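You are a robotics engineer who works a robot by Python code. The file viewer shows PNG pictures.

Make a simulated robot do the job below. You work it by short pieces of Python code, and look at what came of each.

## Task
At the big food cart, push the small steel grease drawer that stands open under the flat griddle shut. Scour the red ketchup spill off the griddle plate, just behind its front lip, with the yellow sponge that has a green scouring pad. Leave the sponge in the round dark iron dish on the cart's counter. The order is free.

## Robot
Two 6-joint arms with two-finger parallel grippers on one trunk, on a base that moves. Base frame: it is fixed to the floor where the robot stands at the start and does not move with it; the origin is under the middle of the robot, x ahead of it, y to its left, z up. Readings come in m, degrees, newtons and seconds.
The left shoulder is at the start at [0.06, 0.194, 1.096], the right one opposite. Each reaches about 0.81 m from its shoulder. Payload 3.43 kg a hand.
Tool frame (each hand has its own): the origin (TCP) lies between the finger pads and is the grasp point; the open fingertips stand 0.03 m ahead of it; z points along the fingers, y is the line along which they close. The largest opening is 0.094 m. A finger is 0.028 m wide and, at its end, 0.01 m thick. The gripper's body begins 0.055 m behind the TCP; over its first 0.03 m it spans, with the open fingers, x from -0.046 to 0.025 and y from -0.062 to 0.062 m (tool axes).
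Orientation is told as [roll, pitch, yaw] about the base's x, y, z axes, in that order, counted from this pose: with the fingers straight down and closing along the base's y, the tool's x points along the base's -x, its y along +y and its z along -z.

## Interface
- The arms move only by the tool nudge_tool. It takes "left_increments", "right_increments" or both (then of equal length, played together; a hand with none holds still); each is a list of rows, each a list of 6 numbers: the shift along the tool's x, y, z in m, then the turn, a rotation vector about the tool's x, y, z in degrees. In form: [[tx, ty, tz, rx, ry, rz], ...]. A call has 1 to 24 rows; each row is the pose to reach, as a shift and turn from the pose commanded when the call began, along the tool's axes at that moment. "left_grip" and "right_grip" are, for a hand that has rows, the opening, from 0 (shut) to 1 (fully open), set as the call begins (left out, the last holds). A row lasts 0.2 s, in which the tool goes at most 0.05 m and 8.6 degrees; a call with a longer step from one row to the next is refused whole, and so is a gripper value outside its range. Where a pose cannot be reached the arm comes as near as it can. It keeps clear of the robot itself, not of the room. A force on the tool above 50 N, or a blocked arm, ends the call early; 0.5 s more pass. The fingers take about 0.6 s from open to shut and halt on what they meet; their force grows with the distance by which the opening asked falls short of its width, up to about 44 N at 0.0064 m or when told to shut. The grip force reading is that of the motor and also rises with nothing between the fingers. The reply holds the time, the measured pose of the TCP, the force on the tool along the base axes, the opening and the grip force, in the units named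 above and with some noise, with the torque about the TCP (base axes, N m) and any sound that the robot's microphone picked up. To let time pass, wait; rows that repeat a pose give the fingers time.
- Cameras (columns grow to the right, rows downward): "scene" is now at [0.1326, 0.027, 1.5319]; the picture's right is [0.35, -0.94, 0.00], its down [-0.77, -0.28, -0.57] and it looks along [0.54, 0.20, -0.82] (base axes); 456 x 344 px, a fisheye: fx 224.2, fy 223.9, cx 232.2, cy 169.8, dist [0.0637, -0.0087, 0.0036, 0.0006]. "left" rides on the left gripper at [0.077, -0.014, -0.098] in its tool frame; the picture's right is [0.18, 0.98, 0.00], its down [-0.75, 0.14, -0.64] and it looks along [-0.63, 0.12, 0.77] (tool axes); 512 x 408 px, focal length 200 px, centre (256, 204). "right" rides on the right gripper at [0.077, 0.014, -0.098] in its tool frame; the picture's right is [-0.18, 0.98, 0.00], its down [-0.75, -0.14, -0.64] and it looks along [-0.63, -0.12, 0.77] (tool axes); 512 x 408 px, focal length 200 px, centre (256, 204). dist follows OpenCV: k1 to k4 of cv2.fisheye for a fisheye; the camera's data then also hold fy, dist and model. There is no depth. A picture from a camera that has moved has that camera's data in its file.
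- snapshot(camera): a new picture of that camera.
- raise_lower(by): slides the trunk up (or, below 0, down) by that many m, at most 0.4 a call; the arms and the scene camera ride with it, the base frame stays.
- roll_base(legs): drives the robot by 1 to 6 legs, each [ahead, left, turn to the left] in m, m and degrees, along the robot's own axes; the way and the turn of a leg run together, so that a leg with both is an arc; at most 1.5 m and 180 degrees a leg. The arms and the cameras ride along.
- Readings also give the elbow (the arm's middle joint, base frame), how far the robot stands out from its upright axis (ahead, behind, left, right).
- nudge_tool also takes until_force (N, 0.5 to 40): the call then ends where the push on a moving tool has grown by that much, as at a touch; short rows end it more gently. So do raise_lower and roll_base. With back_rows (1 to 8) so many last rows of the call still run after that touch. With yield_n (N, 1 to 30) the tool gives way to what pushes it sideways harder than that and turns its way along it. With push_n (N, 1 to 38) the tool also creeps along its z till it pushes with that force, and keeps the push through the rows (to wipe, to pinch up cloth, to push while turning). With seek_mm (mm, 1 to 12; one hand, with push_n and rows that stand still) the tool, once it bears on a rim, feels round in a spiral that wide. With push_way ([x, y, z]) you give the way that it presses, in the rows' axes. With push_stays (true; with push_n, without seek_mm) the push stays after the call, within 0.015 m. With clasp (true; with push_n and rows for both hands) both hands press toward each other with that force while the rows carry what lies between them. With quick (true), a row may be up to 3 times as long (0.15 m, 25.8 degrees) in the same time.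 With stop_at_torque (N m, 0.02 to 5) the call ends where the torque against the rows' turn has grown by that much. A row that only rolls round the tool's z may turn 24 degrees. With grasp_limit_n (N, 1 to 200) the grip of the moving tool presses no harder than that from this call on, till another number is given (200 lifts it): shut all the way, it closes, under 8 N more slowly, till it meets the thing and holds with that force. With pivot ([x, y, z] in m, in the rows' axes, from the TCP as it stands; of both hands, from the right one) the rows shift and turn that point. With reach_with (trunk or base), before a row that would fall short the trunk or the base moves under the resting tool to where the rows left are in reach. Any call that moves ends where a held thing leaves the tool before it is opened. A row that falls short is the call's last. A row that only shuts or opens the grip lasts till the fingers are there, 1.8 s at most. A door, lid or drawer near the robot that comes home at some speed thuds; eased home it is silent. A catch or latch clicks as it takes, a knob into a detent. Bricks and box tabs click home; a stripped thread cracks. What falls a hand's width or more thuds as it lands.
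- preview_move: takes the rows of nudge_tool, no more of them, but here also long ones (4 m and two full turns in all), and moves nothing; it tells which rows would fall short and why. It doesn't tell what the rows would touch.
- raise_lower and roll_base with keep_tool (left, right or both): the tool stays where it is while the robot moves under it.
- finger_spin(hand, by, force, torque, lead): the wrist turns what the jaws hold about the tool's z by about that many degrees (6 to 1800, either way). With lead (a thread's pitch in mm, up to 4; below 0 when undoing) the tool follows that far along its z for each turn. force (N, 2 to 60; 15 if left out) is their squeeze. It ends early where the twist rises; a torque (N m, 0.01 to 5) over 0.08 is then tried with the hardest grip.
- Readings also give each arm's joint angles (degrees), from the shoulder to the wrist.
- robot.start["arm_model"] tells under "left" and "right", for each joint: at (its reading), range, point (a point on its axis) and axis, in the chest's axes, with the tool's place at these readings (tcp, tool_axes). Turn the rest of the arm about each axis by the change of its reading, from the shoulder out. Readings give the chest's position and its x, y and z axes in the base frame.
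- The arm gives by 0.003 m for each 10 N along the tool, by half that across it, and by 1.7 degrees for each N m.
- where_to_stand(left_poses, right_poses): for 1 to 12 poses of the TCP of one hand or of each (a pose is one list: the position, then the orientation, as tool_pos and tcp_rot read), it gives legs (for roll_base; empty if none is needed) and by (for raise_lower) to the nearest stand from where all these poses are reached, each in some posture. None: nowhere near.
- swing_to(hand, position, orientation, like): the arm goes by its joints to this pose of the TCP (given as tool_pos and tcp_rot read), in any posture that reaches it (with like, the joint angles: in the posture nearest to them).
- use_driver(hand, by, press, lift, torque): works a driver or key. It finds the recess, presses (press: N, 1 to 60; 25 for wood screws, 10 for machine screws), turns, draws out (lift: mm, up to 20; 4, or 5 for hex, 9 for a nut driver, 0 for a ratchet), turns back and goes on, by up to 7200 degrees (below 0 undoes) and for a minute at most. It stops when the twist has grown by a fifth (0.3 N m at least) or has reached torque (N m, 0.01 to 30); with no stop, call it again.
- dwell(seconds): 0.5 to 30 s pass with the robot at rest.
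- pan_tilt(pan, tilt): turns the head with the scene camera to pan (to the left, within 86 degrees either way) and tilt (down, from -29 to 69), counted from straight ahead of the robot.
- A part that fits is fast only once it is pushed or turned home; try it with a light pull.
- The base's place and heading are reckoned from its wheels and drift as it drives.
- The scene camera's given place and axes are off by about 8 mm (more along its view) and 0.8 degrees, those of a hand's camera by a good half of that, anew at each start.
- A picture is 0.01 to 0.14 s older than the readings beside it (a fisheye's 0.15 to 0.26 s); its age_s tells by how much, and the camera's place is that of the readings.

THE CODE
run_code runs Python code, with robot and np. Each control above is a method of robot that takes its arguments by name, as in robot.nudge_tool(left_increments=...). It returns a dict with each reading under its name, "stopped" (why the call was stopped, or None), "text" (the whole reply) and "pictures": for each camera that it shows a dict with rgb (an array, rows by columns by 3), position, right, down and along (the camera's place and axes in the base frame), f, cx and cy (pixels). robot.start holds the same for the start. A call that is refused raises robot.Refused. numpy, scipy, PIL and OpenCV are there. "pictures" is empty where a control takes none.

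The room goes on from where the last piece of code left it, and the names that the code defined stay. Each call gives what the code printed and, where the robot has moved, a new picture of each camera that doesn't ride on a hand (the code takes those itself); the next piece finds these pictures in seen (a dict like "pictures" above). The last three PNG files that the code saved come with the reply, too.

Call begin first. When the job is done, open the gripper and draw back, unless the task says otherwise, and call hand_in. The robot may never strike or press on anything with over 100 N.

Request:
begin()

```text
The code runs in /workdir/runs/start0.
clock: 0.0
left_tool_pos: [0.4268, 0.3959, 1.0015]
left_tcp_rot: [0.0, 0.0, 0.0]
left_contact_force: [-0.2, 0.7, -0.5]
left_ft_torque: [0.0, -0.04, -0.04]
left_width: 0.0941
left_finger_force: 0.0
left_joint angles: [22.4, 19.4, 0.0, 102.2, -23.4, 52.9, -9.1]
left_elbow: [0.1857, 0.3435, 1.3493]
right_tool_pos: [0.4185, -0.0044, 0.9998]
right_tcp_rot: [0.0, 0.0, 0.0]
right_contact_force: [-0.1, -0.5, -0.7]
right_ft_torque: [0.0, -0.01, -0.03]
right_width: 0.0937
right_finger_force: 0.2
right_joint angles: [-31.0, 36.3, 0.0, 105.3, -22.2, 51.2, 46.9]
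right_elbow: [0.2476, -0.1708, 1.3579]
trunk travel left (down, up): [-0.525, 0.065]
robot x, y, heading: [-0.0018, 0.0011, -0.2]
stands out: [0.473, 0.312, 0.457, 0.355]
chest position: [0.0001, 0.0006, 1.0953]
chest axes: [[1.0, 0.0, 0.0005], [0.0, 1.0, 0.0001], [-0.0005, -0.0001, 1.0]]
head pan, tilt: [20.3, 55.0]
at 0 s; pictures: scene
```

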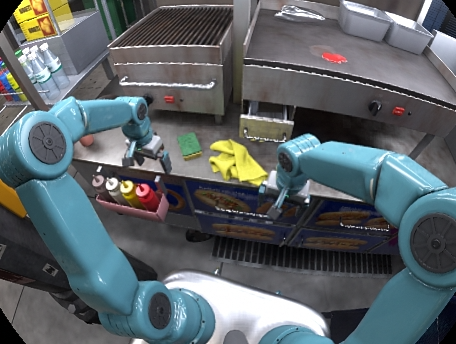

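```python
from PIL import Image
import cv2, json
print({k:(v if k not in('pictures','text') else None) for k,v in robot.start.items()})
def save(pic,name,s=2.5,crop=None):
    im=Image.fromarray(pic['rgb'])
    if crop: im=im.crop(crop)
    im=im.resize((int(im.width*s),int(im.height*s)),Image.BICUBIC); im.save(name)
def snap(cam):
    r=robot.snapshot(camera=cam)
    return r['pictures'][cam]
P0=snap('scene'); print({k:v for k,v in P0.items() if k!='rgb'})
save(P0,'s.png',3)
L0=snap('left'); R0=snap('right')
save(L0,'l.png',2); save(R0,'r.png',2)
print({k:v for k,v in L0.items() if k!='rgb'})
```

```text
{'stopped': None, 'text': None, 'clock': 0.0, 'left_tool_pos': [0.4268, 0.3959, 1.0015], 'left_tcp_rot': [0.0, 0.0, 0.0], 'left_contact_force': [-0.2, 0.7, -0.5], 'left_ft_torque': [0.0, -0.04, -0.04], 'left_width': 0.0941, 'left_finger_force': 0.0, 'left_joint angles': [22.4, 19.4, 0.0, 102.2, -23.4, 52.9, -9.1], 'left_elbow': [0.1857, 0.3435, 1.3493], 'right_tool_pos': [0.4185, -0.0044, 0.9998], 'right_tcp_rot': [0.0, 0.0, 0.0], 'right_contact_force': [-0.1, -0.5, -0.7], 'right_ft_torque': [0.0, -0.01, -0.03], 'right_width': 0.0937, 'right_finger_force': 0.2, 'right_joint angles': [-31.0, 36.3, 0.0, 105.3, -22.2, 51.2, 46.9], 'right_elbow': [0.2476, -0.1708, 1.3579], 'trunk travel left (down, up)': [-0.525, 0.065], 'robot x, y, heading': [-0.0018, 0.0011, -0.2], 'stands out': [0.473, 0.312, 0.457, 0.355], 'chest position': [0.0001, 0.0006, 1.0953], 'chest axes': [[1.0, 0.0, 0.0005], [0.0, 1.0, 0.0001], [-0.0005, -0.0001, 1.0]], 'head pan, tilt': [20.3, 55.0], 'pictures': None, 'arm_model': {'left': {'at': [22.39, 19.42, 0.0, 102.16, -23.4, 52.88, -9.06], 'range': [[-129.0, 129.0], [-84.0, 118.0], [0.0, 0.0], [2.0, 147.0], [-164.0, 164.0], [-115.0, 115.0], [-172.0, 172.0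]], 'point': [[0.0604, 0.1409, -0.1468], [0.0605, 0.1945, 0.0], [0.0899, 0.2368, 0.0805], [0.189, 0.3432, 0.2531], [0.2769, 0.3713, 0.2243], [0.4276, 0.3953, 0.1088], [0.4276, 0.3953, 0.0388]], 'axis': [[0.0004, 0.343, 0.9394], [-0.3811, 0.8685, -0.3169], [0.0, 0.0, 0.0], [-0.3811, 0.8685, -0.3169], [-0.7874, -0.1253, 0.6036], [-0.1573, 0.9875, -0.0003], [0.0001, 0.0003, 1.0]], 'slides': [False, False, False, False, False, False, False], 'tcp': [0.4276, 0.3952, -0.0962], 'tool_axes': [[-1.0, 0.0002, 0.0001], [0.0002, 1.0, -0.0003], [-0.0001, -0.0003, -1.0]]}, 'right': {'at': [-30.99, 36.27, 0.0, 105.34, -22.16, 51.2, 46.91], 'range': [[-129.0, 129.0], [-84.0, 118.0], [0.0, 0.0], [2.0, 147.0], [-164.0, 164.0], [-115.0, 115.0], [-172.0, 172.0]], 'point': [[0.0604, -0.1407, -0.1468], [0.0605, -0.1943, 0.0], [0.109, -0.1934, 0.0823], [0.2464, -0.1704, 0.26], [0.3178, -0.1134, 0.2288], [0.4196, -0.0045, 0.1088], [0.4196, -0.0045, 0.0388]], 'axis': [[-0.0004, 0.3428, -0.9394], [-0.5147, 0.8053, 0.2941], [0.0, 0.0, 0.0], [-0.5147, 0.8053, 0.2941], [0.532, 0.5691, -0.627], [-0.7303, 0.6831, 0.0003], [-0.0006, -0.0001, -1.0]], 'slides': [False, False, False, False, False, False, False], 'tcp': [0.4195, -0.0045, -0.0962], 'tool_axes': [[-1.0, 0.0, 0.0006], [0.0, 1.0, -0.0001], [-0.0006, -0.0001, -1.0]]}}}
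{'position': array([0.1326, 0.027 , 1.5319]), 'right': array([ 3.473e-01, -9.378e-01,  1.000e-04]), 'down': array([-0.7678, -0.2844, -0.5741]), 'along': array([ 0.5383,  0.1993, -0.8188]), 'f': 224.2, 'cx': 232.2, 'cy': 169.8, 'fy': 223.9, 'dist': array([ 0.0637, -0.0087,  0.0036,  0.0006]), 'model': 'fisheye', 'age_s': 0.183}
{'position': array([0.35  , 0.3815, 1.0988]), 'right': array([-1.835e-01,  9.830e-01,  4.000e-04]), 'down': array([0.7539, 0.1404, 0.6418]), 'along': array([ 0.6308,  0.1181, -0.7669]), 'f': 200.4, 'cx': 256.0, 'cy': 204.0, 'age_s': 0.118}
at 0 s; pictures: s.png, l.png, r.png
```

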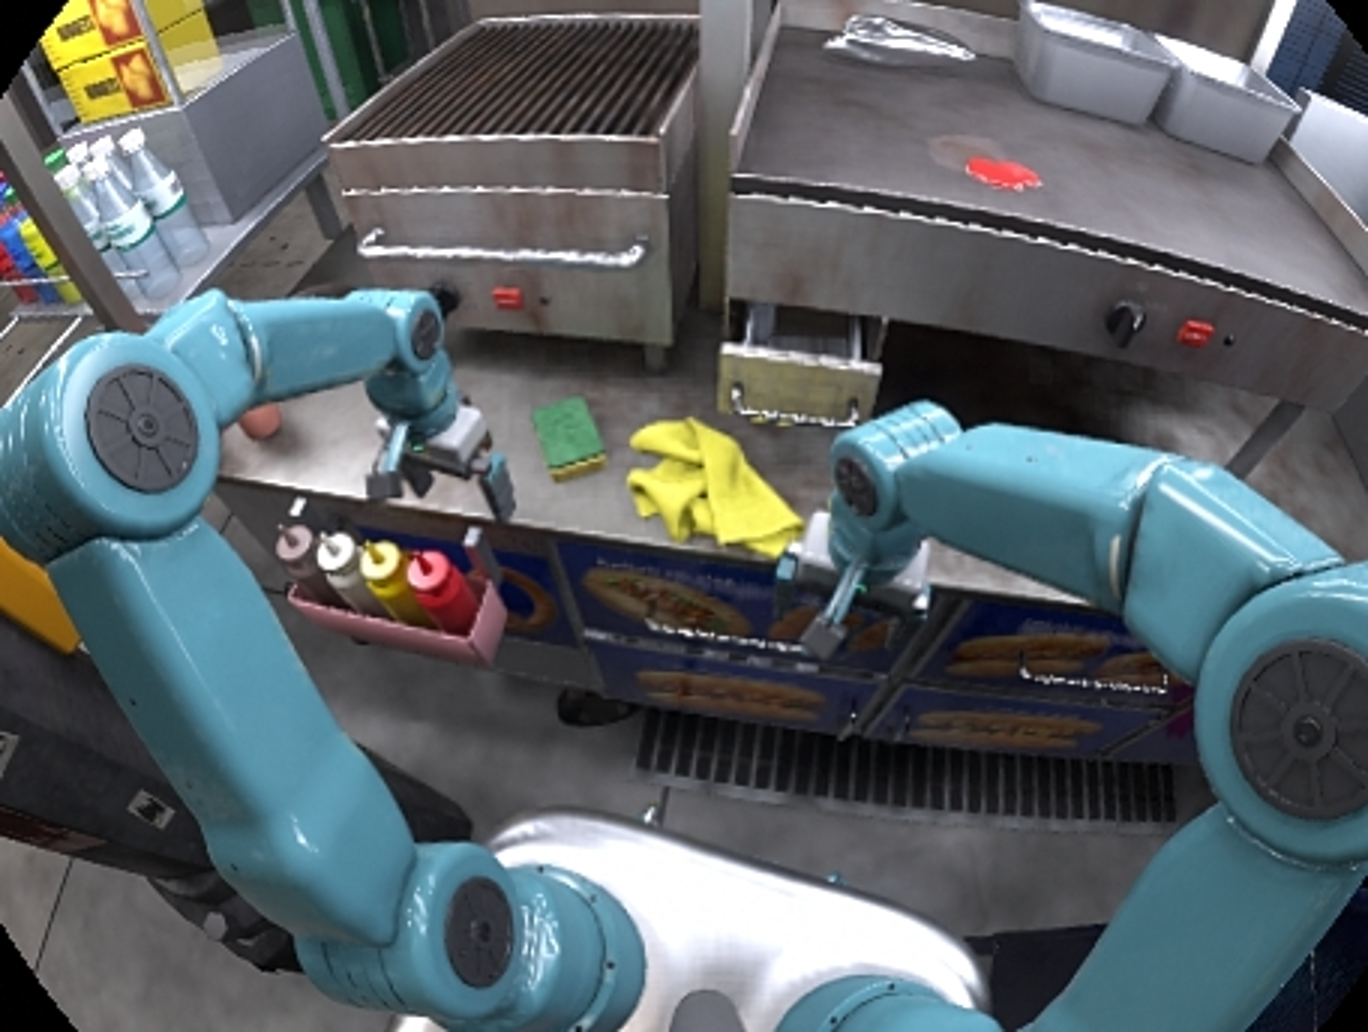

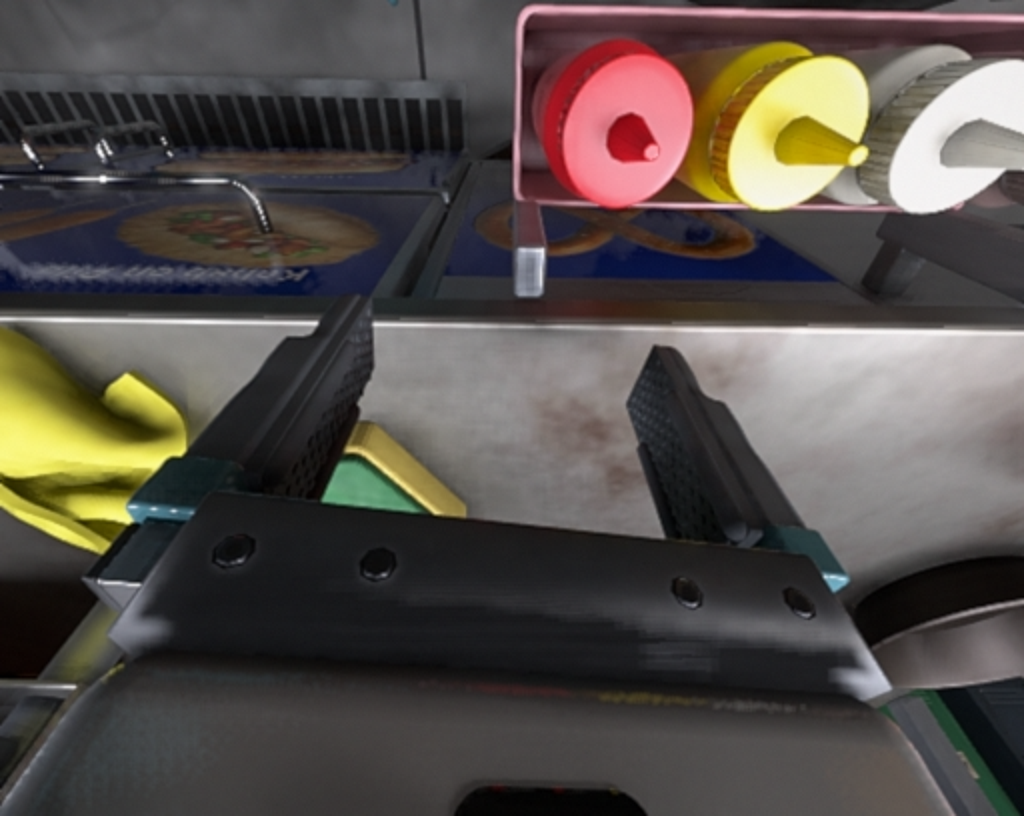

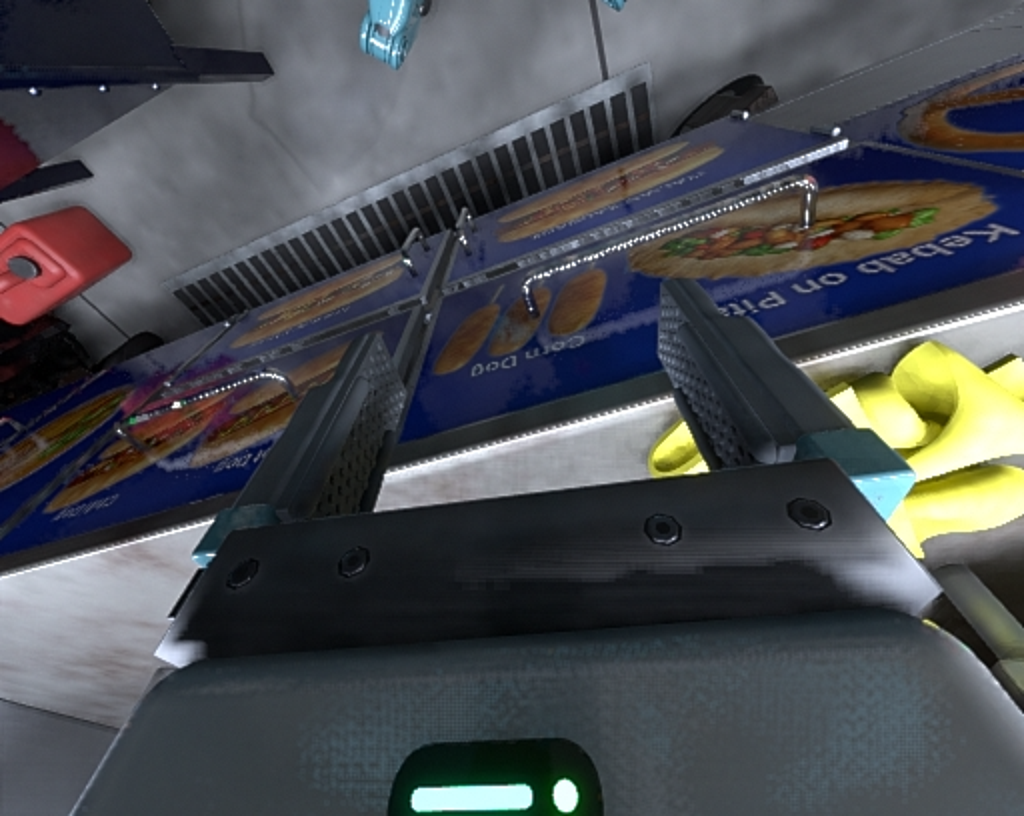

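```python
from scipy.spatial.transform import Rotation as Rot
def ray(pic,u,v):
    x=(u-pic['cx'])/pic['f']; y=(v-pic['cy'])/pic.get('fy',pic['f'])
    if pic.get('model')=='fisheye':
        rd=np.hypot(x,y); k=pic['dist']; th=rd
        for _ in range(30):
            g=th*(1+k[0]*th**2+k[1]*th**4+k[2]*th**6+k[3]*th**8)-rd
            dg=1+3*k[0]*th**2+5*k[1]*th**4+7*k[2]*th**6+9*k[3]*th**8
            th-=g/dg
        s=np.sin(th)/max(rd,1e-9); d=np.array([x*s,y*s,np.cos(th)])
    else: d=np.array([x,y,1.0])
    w=d[0]*np.array(pic['right'])+d[1]*np.array(pic['down'])+d[2]*np.array(pic['along'])
    return np.array(pic['position']),w/np.linalg.norm(w)
def proj(pic,p):
    d=np.array(p,float)-pic['position']; x,y,z=d@pic['right'],d@pic['down'],d@pic['along']
    if pic.get('model')=='fisheye':
        r=np.hypot(x,y); th=np.arctan2(r,z); k=pic['dist']
        td=th*(1+k[0]*th**2+k[1]*th**4+k[2]*th**6+k[3]*th**8)
        return np.array([pic['cx']+pic['f']*td*x/r,pic['cy']+pic['fy']*td*y/r])
    return np.array([pic['cx']+pic['f']*x/z,pic['cy']+pic['f']*y/z])
def onz(pic,u,v,z):
    o,d=ray(pic,u,v); return o+d*(z-o[2])/d[2]
def onx(pic,u,v,x):
    o,d=ray(pic,u,v); return o+d*(x-o[0])/d[0]
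def tri(*obs):
    A=np.zeros((3,3));b=np.zeros(3);rs=[]
    for pic,u,v in obs:
        o,d=ray(pic,u,v); M=np.eye(3)-np.outer(d,d); A+=M;b+=M@o; rs.append((o,M))
    p=np.linalg.solve(A,b)
    return p.round(4),[round(float(np.linalg.norm(M@(p-o))),4) for o,M in rs]
np.set_printoptions(precision=4,suppress=True)
r=robot.pan_tilt(pan=50,tilt=42); P1=snap('scene'); save(P1,'s1.png',3)
r=robot.pan_tilt(pan=-20,tilt=42); P2=snap('scene'); save(P2,'s2.png',3)
r=robot.pan_tilt(pan=10,tilt=20); P3=snap('scene'); save(P3,'s3.png',3)
print(r['text'])
```

```text
clock: 4.5
left_tool_pos: [0.4269, 0.396, 1.0013]
left_tcp_rot: [0.0, 0.0, 0.0]
left_contact_force: [0.8, 0.0, -0.3]
left_ft_torque: [-0.01, -0.01, -0.03]
left_width: 0.0941
left_finger_force: 0.0
left_joint angles: [22.4, 19.4, 0.0, 102.2, -23.4, 52.8, -9.1]
left_elbow: [0.1857, 0.3435, 1.3493]
right_tool_pos: [0.4186, -0.0043, 0.9996]
right_tcp_rot: [0.0, 0.0, 0.0]
right_contact_force: [0.2, -0.6, -0.7]
right_ft_torque: [0.01, 0.02, 0.0]
right_width: 0.0937
right_finger_force: 0.0
right_joint angles: [-31.0, 36.2, 0.0, 105.4, -22.2, 51.2, 47.0]
right_elbow: [0.2476, -0.1708, 1.3579]
trunk travel left (down, up): [-0.525, 0.065]
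robot x, y, heading: [-0.0018, 0.0011, -0.2]
stands out: [0.473, 0.312, 0.457, 0.355]
chest position: [-0.0009, -0.0002, 1.0962]
chest axes: [[1.0, 0.0, 0.0001], [0.0, 1.0, 0.0], [-0.0001, 0.0, 1.0]]
head pan, tilt: [10.0, 19.9]
at 5 s; pictures: scene, s1.png, s2.png, s3.png
```

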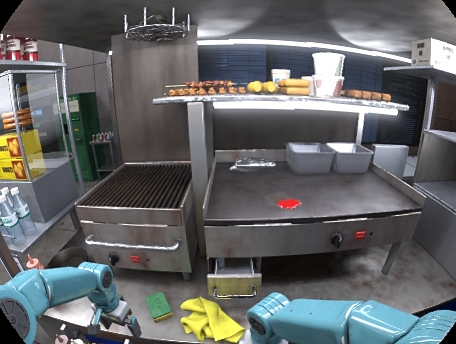

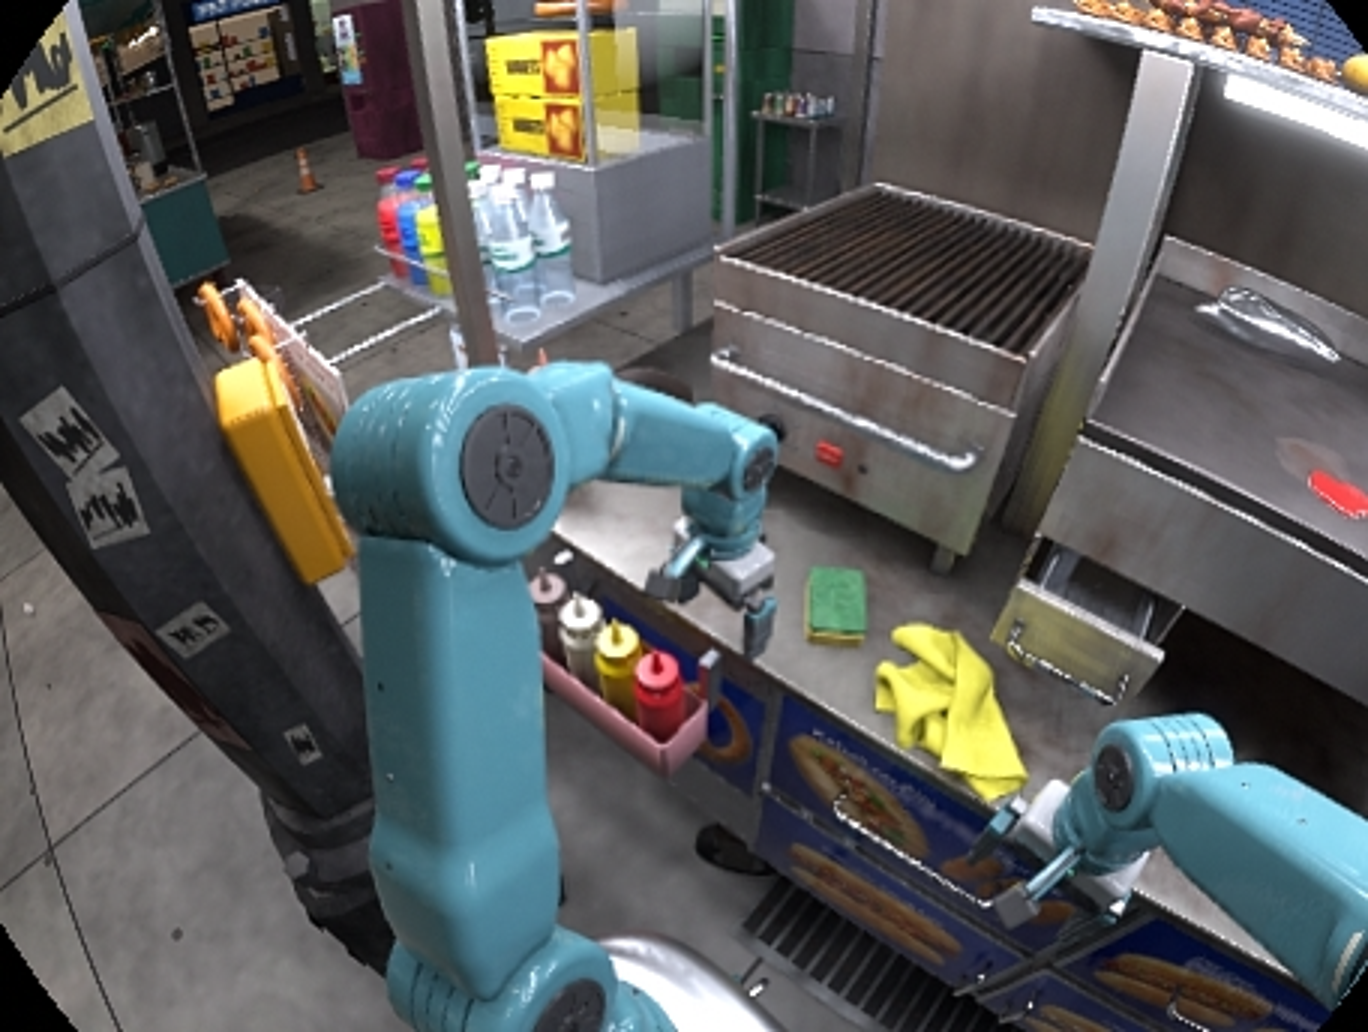

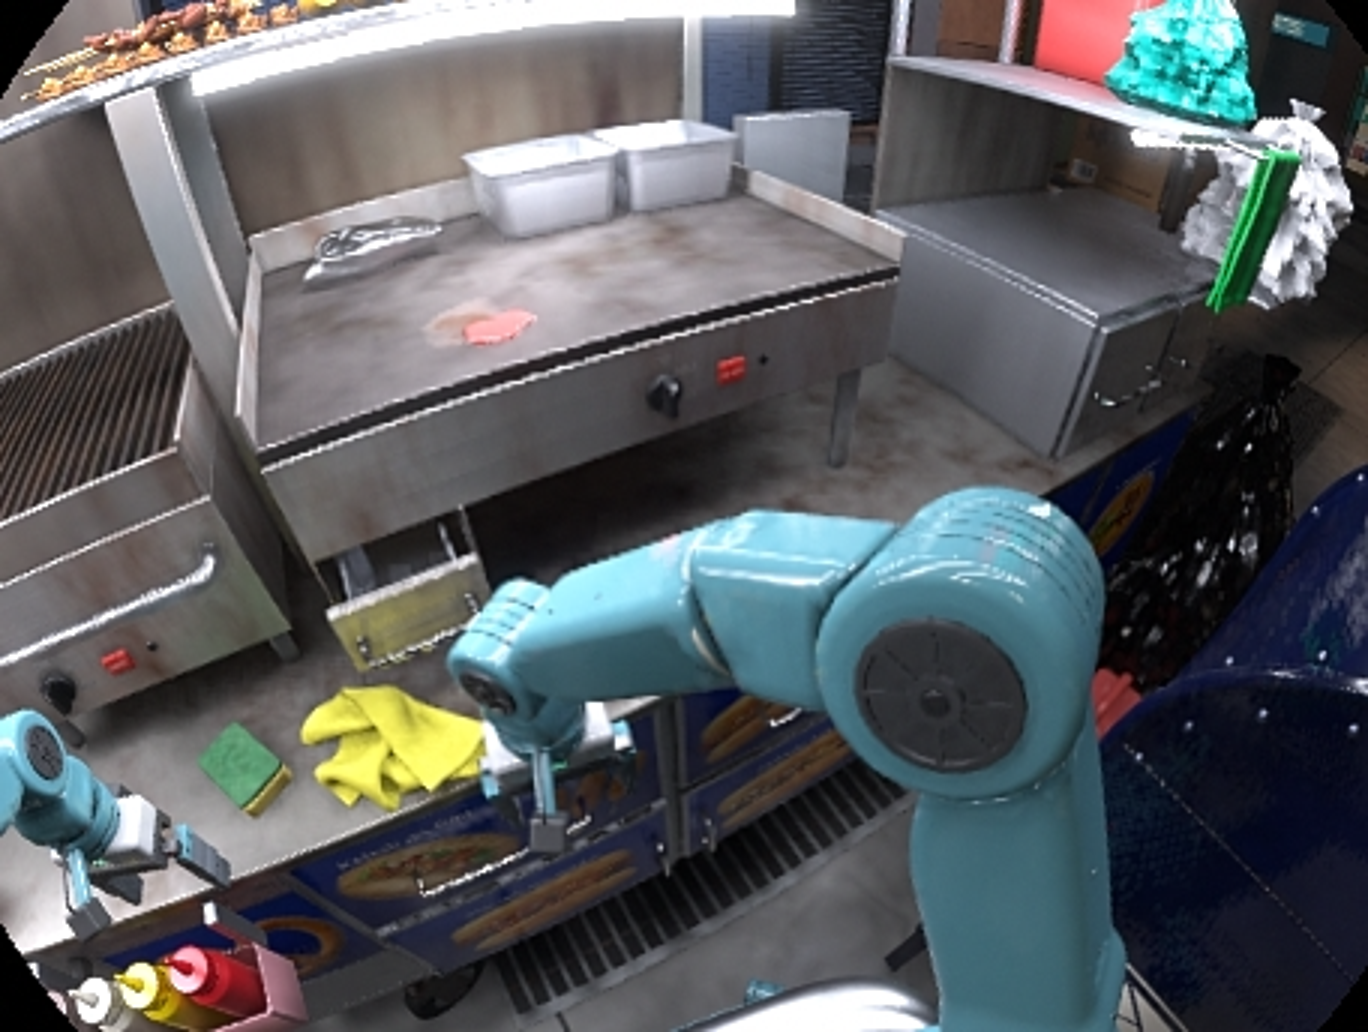

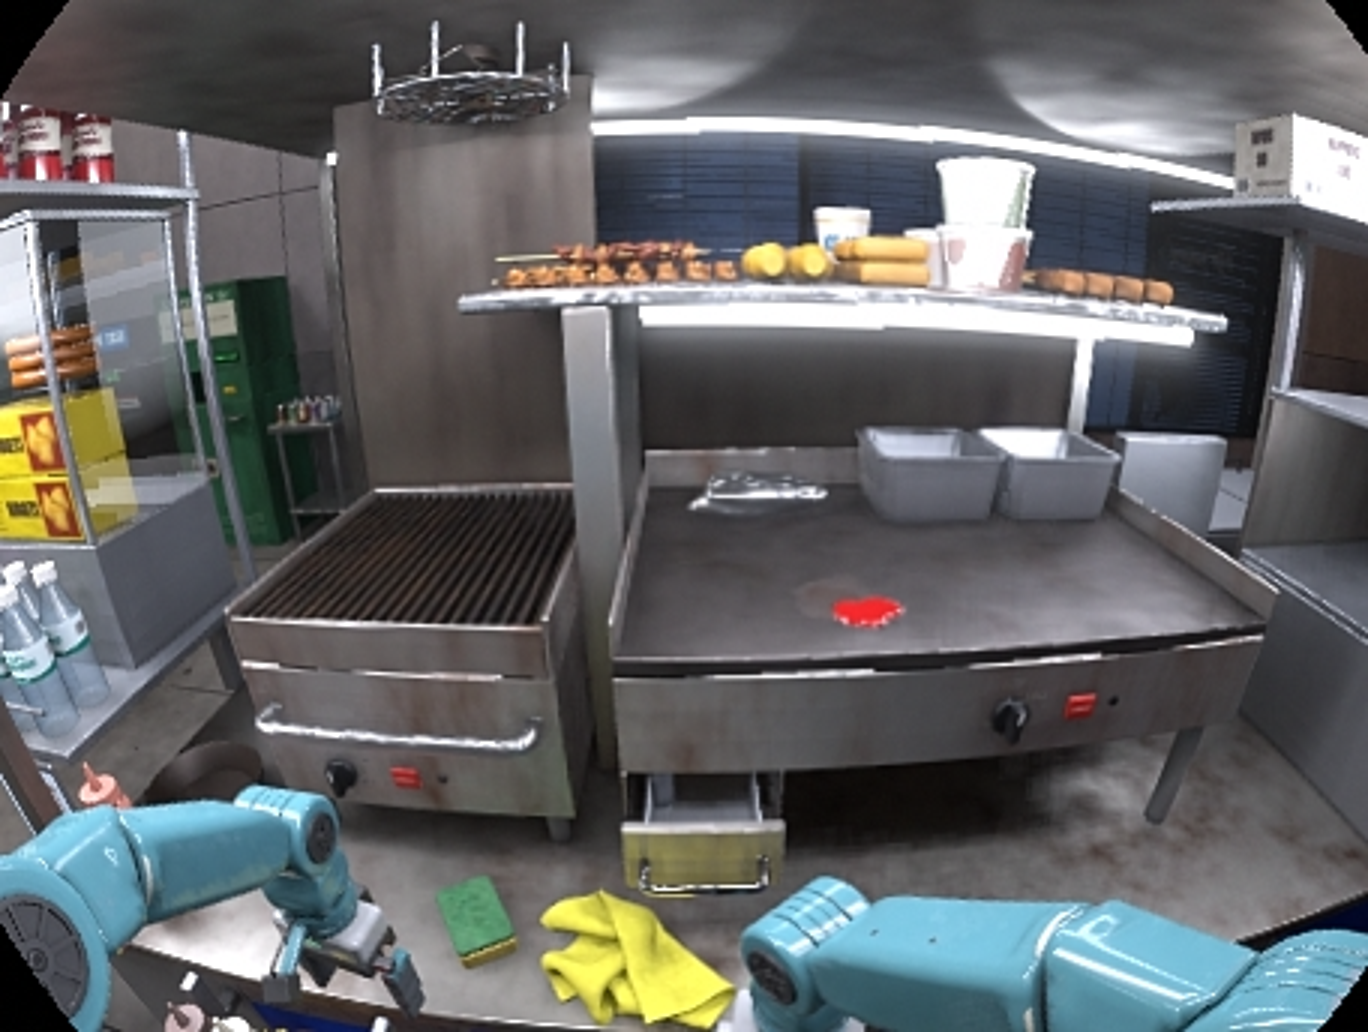

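```python
print(tri((L0,351/2,454/2),(P0,549/3,471/3)))
print(tri((L0,351/2,454/2),(P1,808/3,630/3)),tri((L0,351/2,454/2),(P3,462/3,956/3)))
# red bottle tip
print('redtip',tri((L0,652/2,152/2),(P0,410/3,558/3)))
print('yellowtip',tri((L0,860/2,155/2),(P0,366/3,546/3)))
print('bracket',tri((L0,530/2,293/2),(P0,476/3,529/3)))
print('cloth tip',tri((L0,130/2,375/2),(R0,1010/2,360/2)))
for P in (P0,P1,P2,P3): print(P['position'])
save(P0,'a.png',8,(150,80,310,200))
save(P3,'b.png',8,(0,220,160,344))
```

```text
(array([0.4966, 0.3324, 0.9686]), [0.0014, 0.0014])
(array([0.4972, 0.3335, 0.9708]), [0.0008, 0.0008]) (array([0.5095, 0.3268, 0.9554]), [0.0031, 0.0031])
redtip (array([0.3581, 0.4347, 0.9398]), [0.0045, 0.0045])
yellowtip (array([0.3495, 0.5014, 0.937 ]), [0.0016, 0.0016])
bracket (array([0.4306, 0.406 , 0.9079]), [0.0009, 0.0009])
cloth tip (array([0.4902, 0.2223, 0.9394]), [0.0032, 0.0032])
[0.1326 0.027  1.5319]
[0.1186 0.07   1.5509]
[ 0.1459 -0.0311  1.5509]
[0.1613 0.0179 1.589 ]
at 5 s; pictures: a.png, b.png
```

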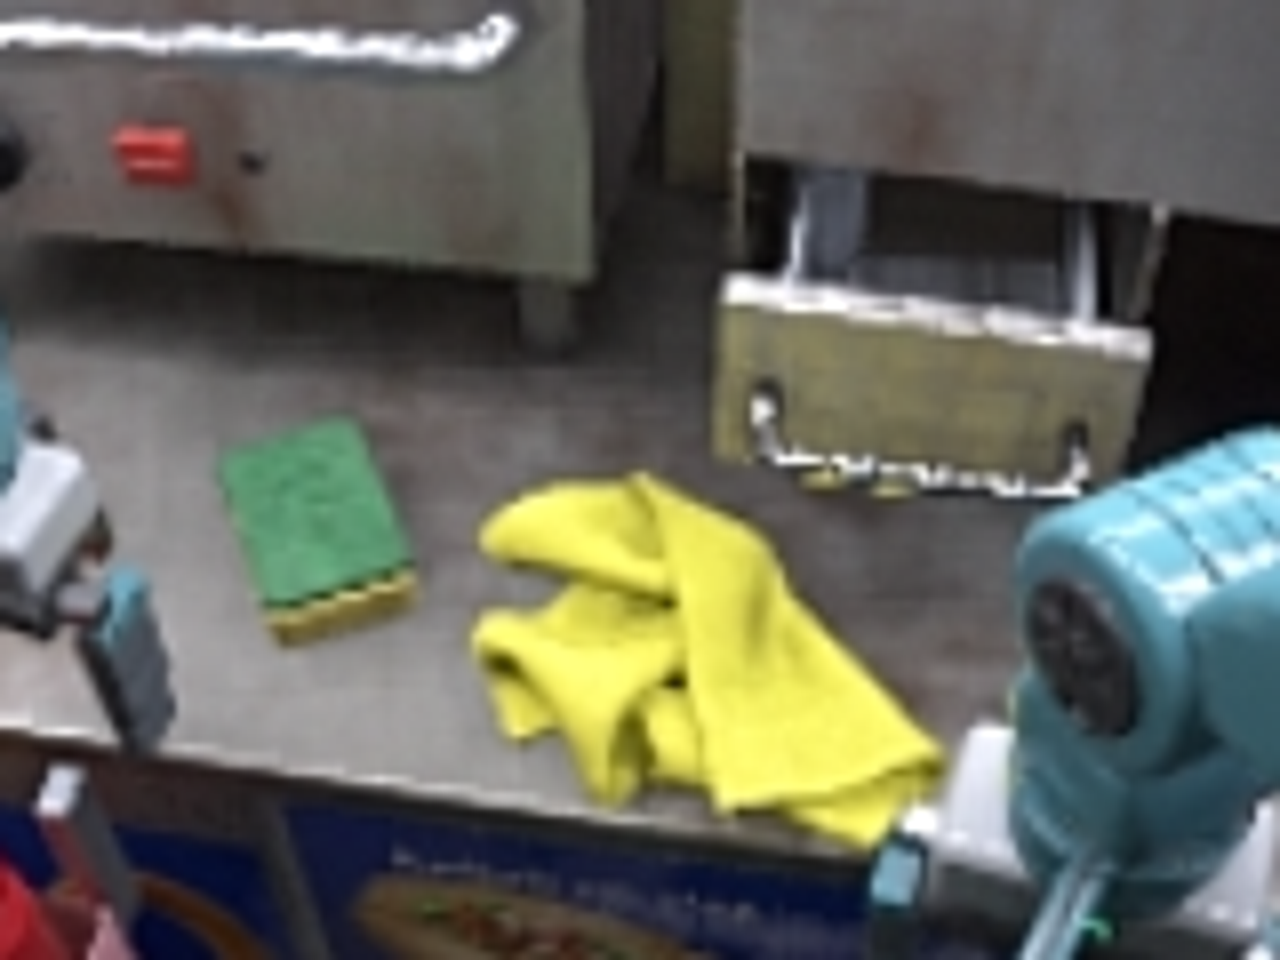

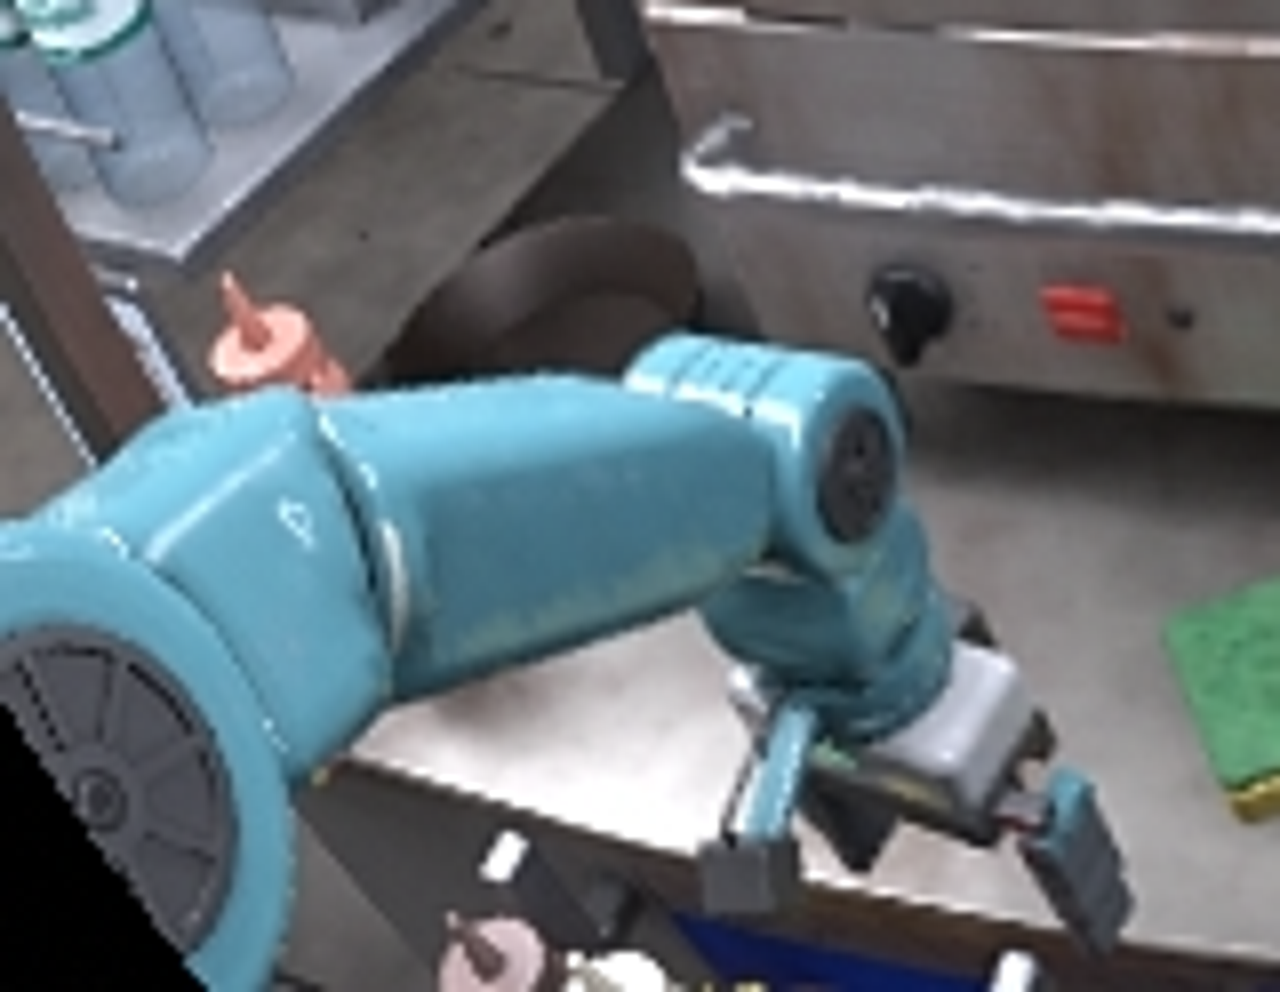

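```python
for z in (0.92,0.93,0.94):
    print(z,'edge L0',[onz(L0,u/2,v/2,z) for u,v in((10,316),(500,322),(1020,328))])
    print('  edge R0',[onz(R0,u/2,v/2,z) for u,v in((5,573),(500,440),(1020,303))])
    print('  edge P0',[onz(P0,u/3,v/3,z) for u,v in((225,473),(560,531),(950,586),(1080,602))])
print('sponge',[onz(P0,150+u/8,80+v/8,0.963) for u,v in((217,455),(350,415),(413,565),(265,608))])
print('spill',tri((P0,1003/3,172/3),(P2,500/3,327/3),(P3,868/3,611/3),(P1,1343/3,494/3)))
print('griddle FL',tri((P0,732/3,194/3),(P2,263/3,470/3),(P3,613/3,678/3),(P1,1081/3,436/3)))
print('drawer TL',tri((P0,721/3,345/3),(P2,328/3,612/3),(P3,622/3,824/3),(P1,1018/3,577/3)))
print('drawer TR',tri((P0,882/3,366/3),(P2,478/3,553/3),(P3,785/3,821/3),(P1,1165/3,655/3)))
print('switch',tri((P0,1195/3,333/3),(P2,731/3,370/3),(P3,1080/3,705/3)))
print('switch2',tri((P0,508/3,298/3),(P2,117/3,661/3),(P3,405/3,777/3),(P1,829/3,454/3)))
```

```text
0.92 edge L0 [array([0.4844, 0.1576, 0.92  ]), array([0.4438, 0.3931, 0.92  ]), array([0.3995, 0.6486, 0.92  ])]
  edge R0 [array([ 0.5923, -0.4929,  0.92  ]), array([ 0.5118, -0.0295,  0.92  ]), array([0.4683, 0.2307, 0.92  ])]
  edge P0 [array([0.3704, 0.7925, 0.92  ]), array([0.4555, 0.3066, 0.92  ]), array([ 0.5351, -0.1133,  0.92  ]), array([ 0.5648, -0.2664,  0.92  ])]
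0.93 edge L0 [array([0.4769, 0.1701, 0.93  ]), array([0.4385, 0.3924, 0.93  ]), array([0.3968, 0.6336, 0.93  ])]
  edge R0 [array([ 0.5782, -0.4645,  0.93  ]), array([ 0.5022, -0.0273,  0.93  ]), array([0.4611, 0.2182, 0.93  ])]
  edge P0 [array([0.3666, 0.78  , 0.93  ]), array([0.4502, 0.3021, 0.93  ]), array([ 0.5285, -0.111 ,  0.93  ]), array([ 0.5577, -0.2616,  0.93  ])]
0.94 edge L0 [array([0.4694, 0.1827, 0.94  ]), array([0.4333, 0.3918, 0.94  ]), array([0.394 , 0.6187, 0.94  ])]
  edge R0 [array([ 0.564 , -0.4361,  0.94  ]), array([ 0.4926, -0.0251,  0.94  ]), array([0.454 , 0.2058, 0.94  ])]
  edge P0 [array([0.3627, 0.7675, 0.94  ]), array([0.445 , 0.2975, 0.94  ]), array([ 0.5219, -0.1087,  0.94  ]), array([ 0.5507, -0.2568,  0.94  ])]
sponge [array([0.5726, 0.398 , 0.963 ]), array([0.6145, 0.3522, 0.963 ]), array([0.5444, 0.2878, 0.963 ]), array([0.5026, 0.336 , 0.963 ])]
spill (array([ 0.8193, -0.0513,  1.2414]), [0.0037, 0.0055, 0.0049, 0.0049])
griddle FL (array([0.6739, 0.1918, 1.2255]), [0.0015, 0.0055, 0.0031, 0.0063])
drawer TL (array([0.6274, 0.1811, 1.079 ]), [0.0036, 0.006, 0.0057, 0.0071])
drawer TR (array([0.6539, 0.0202, 1.0829]), [0.0037, 0.0051, 0.0052, 0.0048])
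switch (array([ 0.7816, -0.3048,  1.1524]), [0.0045, 0.0033, 0.0053])
switch2 (array([0.662 , 0.4621, 1.047 ]), [0.0031, 0.006, 0.0056, 0.0071])
at 5 s; pictures: none, as the robot has not moved
```

```python
r=robot.pan_tilt(pan=-70,tilt=62); P4=snap('scene'); save(P4,'s1.png',2.5)
r=robot.pan_tilt(pan=70,tilt=62); P5=snap('scene'); save(P5,'s2.png',2.5)
r=robot.pan_tilt(pan=0,tilt=69); P6=snap('scene'); save(P6,'s3.png',2.5)
```

```text
at 11 s; pictures: scene, s1.png, s2.png, s3.png
```

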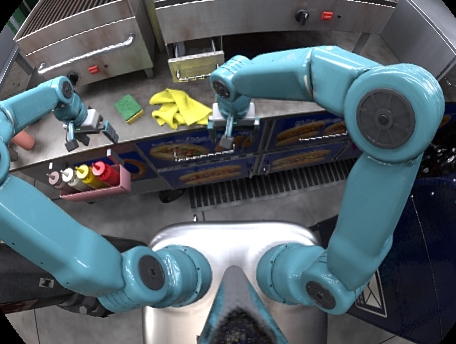

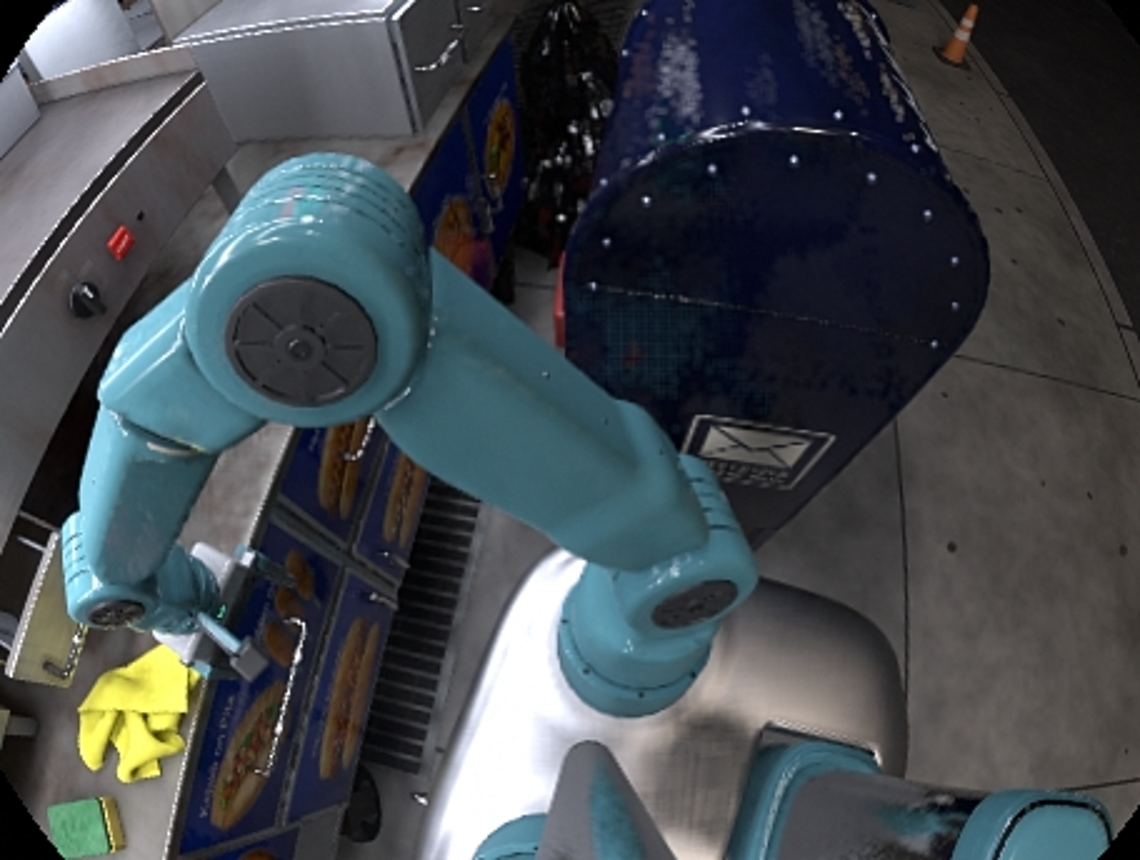

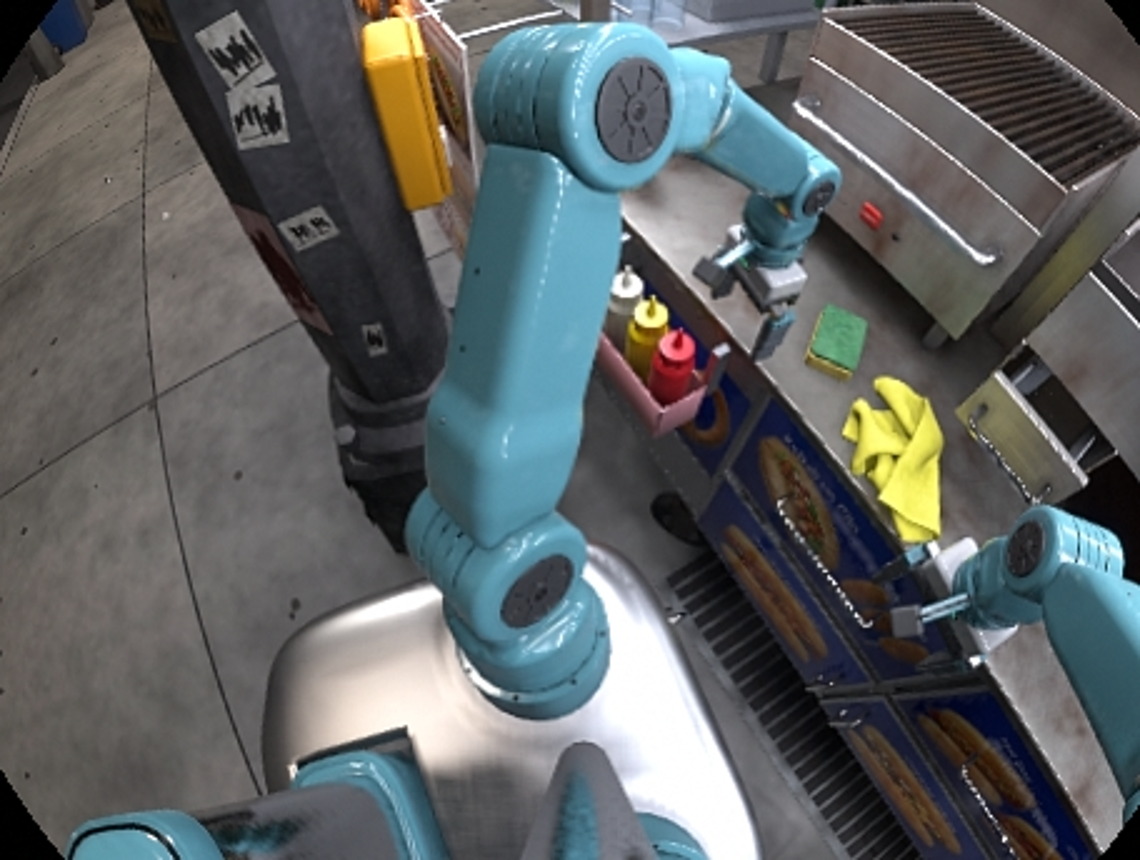

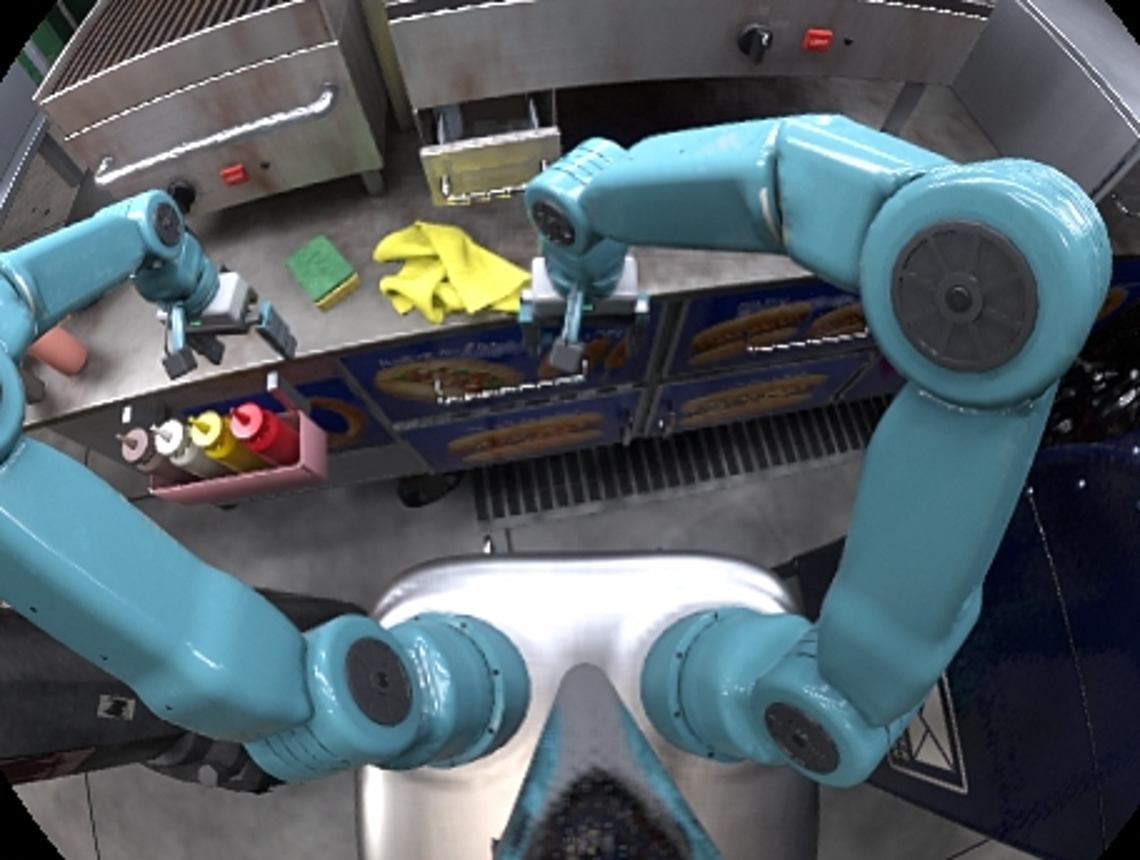

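```python
from scipy.spatial.transform import Slerp
R0m=np.diag([-1.,1,-1])
def Rm(rpy): return Rot.from_euler('xyz',rpy,degrees=True).as_matrix()@R0m
def rpy_of(R): return Rot.from_matrix(R@R0m.T).as_euler('xyz',degrees=True)
S={'r':r}
def upd(r): S['r']=r; return r
def pose(h): r=S['r']; return np.array(r[h+'_tool_pos']),Rm(r[h+'_tcp_rot'])
def brief(r=None,hs=('left','right')):
    r=r or S['r']
    print('t',r['clock'],'stopped',r['stopped'],'base',r['robot x, y, heading'],'chest z',r['chest position'][2])
    for h in hs: print(' ',h,r[h+'_tool_pos'],r[h+'_tcp_rot'],'F',r[h+'_contact_force'],'T',r[h+'_ft_torque'],'w',r[h+'_width'],r[h+'_finger_force'],'elb',r[h+'_elbow'],'q',r[h+'_joint angles'])
    extra=[l for l in r['text'].split('\n') if not l.startswith(('clock','left_','right_','trunk travel','robot x','stands out','chest','head pan'))]
    if extra: print('  ',extra)
def rows_for(h,way,step=0.03,ang=6,frm=None,n=None):
    p0,R0_=frm or pose(h); p,R=p0,R0_; rows=[]
    for q,o in way:
        q=np.array(q,float); Rq=R if o is None else (o if np.shape(o)==(3,3) else Rm(o))
        rv=Rot.from_matrix(R.T@Rq).as_rotvec()
        k=n or max(1,int(np.ceil(max(np.linalg.norm(q-p)/step,np.degrees(np.linalg.norm(rv))/ang))))
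        for i in range(1,k+1):
            t=i/k; pi=p+(q-p)*t; Ri=R@Rot.from_rotvec(rv*t).as_matrix()
            rows.append([float(v) for v in list(R0_.T@(pi-p0))+list(np.degrees(Rot.from_matrix(R0_.T@Ri).as_rotvec()))])
        p,R=q,Rq
    return rows
def move(h,way,step=0.03,ang=6,grip=None,hold=0,show=True,**kw):
    rows=rows_for(h,way,step,ang); rows+= [rows[-1]]*hold
    assert len(rows)<=24,len(rows)
    a={h+'_increments':rows}
    if grip is not None: a[h+'_grip']=grip
    r=upd(robot.nudge_tool(**a,**kw))
    if show: brief(r,(h,))
    return r
def prev(h,way,step=0.05,ang=8):
    rows=rows_for(h,way,step,ang)
    if len(rows)>24: rows=rows_for(h,way,step*3,ang*3)
    t=robot.preview_move(**{h+'_increments':rows})['text']; print(t); return t
print('wheel',onz(P6,488/2.5,545/2.5,0.1),'mailbox foot',onz(P6,775/2.5,572/2.5,0),'grate',onz(P6,478/2.5,530/2.5,0),'cart bottom',onz(P6,435/2.5,472/2.5,0.2))
print('leg',onz(P3,1153/3,820/3,0.93),onz(P2,836/3,464/3,0.93),'grill leg',onz(P0,655/3,370/3,0.93))
print('mailbox',tri((P4,745/2.5,112/2.5),(P2,1266/3,714/3)), 'label',tri((P4,696/2.5,416/2.5),(P6,945/2.5,672/2.5)))
prev('right',[((0.42,-0.15,1.15),(0,-20,0)),((0.47,-0.25,1.28),(0,-35,20))])
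prev('left',[((0.42,0.39,1.15),(0,-10,0)),((0.45,0.36,1.28),(0,-35,-25))])
```

```text
wheel [0.3385 0.2355 0.1   ] mailbox foot [ 0.2694 -0.5368  0.    ] grate [0.3952 0.2819 0.    ] cart bottom [0.5025 0.3616 0.2   ]
leg [ 0.8225 -0.5043  0.93  ] [ 0.8168 -0.4985  0.93  ] grill leg [0.7171 0.301  0.93  ]
mailbox (array([ 0.1147, -0.0417,  1.539 ]), [0.0321, 0.0321]) label (array([ 0.0581, -0.3944,  0.9615]), [0.009, 0.009])
every row is in reach
every row is in reach
at 11 s; pictures: scene
```

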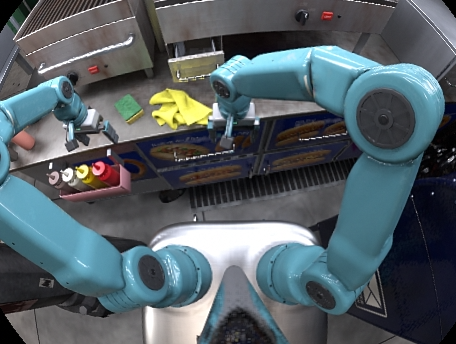

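```python
move('right',[((0.42,-0.05,1.12),(0,-10,0)),((0.47,-0.2,1.28),(0,-35,15))])
move('left',[((0.42,0.39,1.15),(0,-10,0)),((0.45,0.36,1.28),(0,-35,-20))])
upd(robot.pan_tilt(pan=15,tilt=42)); P7=snap('scene'); L1=snap('left'); R1=snap('right')
def saveR(pic,name,s=2):
    im=Image.fromarray(pic['rgb'][::-1,::-1].copy()); im.resize((int(im.width*s),int(im.height*s)),Image.BICUBIC).save(name)
save(P7,'s.png',3); save(L1,'l.png',2.5); save(R1,'r.png',2.5)
```

```text
t 14.1 stopped None base [-0.0018, 0.0011, -0.2] chest z 1.0962
  right [0.4706, -0.2003, 1.2811] [-0.2, -35.1, 15.1] F [-0.2, 0.5, -0.4] T [-0.01, -0.04, 0.02] w 0.0937 0.0 elb [0.0857, -0.2936, 1.3958] q [-16.3, -1.6, 0.0, 93.9, -20.0, 58.2, 1.1]
   ["right joints allow a turn about the tool's z of: [170.0, -170.0]"]
t 16.9 stopped None base [-0.0018, 0.0011, -0.2] chest z 1.0962
  left [0.4484, 0.3574, 1.2779] [-0.1, -35.2, -19.8] F [-0.3, 0.6, 0.5] T [0.01, -0.01, -0.02] w 0.0941 0.1 elb [0.0705, 0.3074, 1.3945] q [14.4, -4.0, 0.0, 85.2, 2.7, 65.5, -40.6]
   ["left joints allow a turn about the tool's z of: [130.0, -210.0]"]
at 18 s; pictures: scene, s.png, l.png, r.png
```

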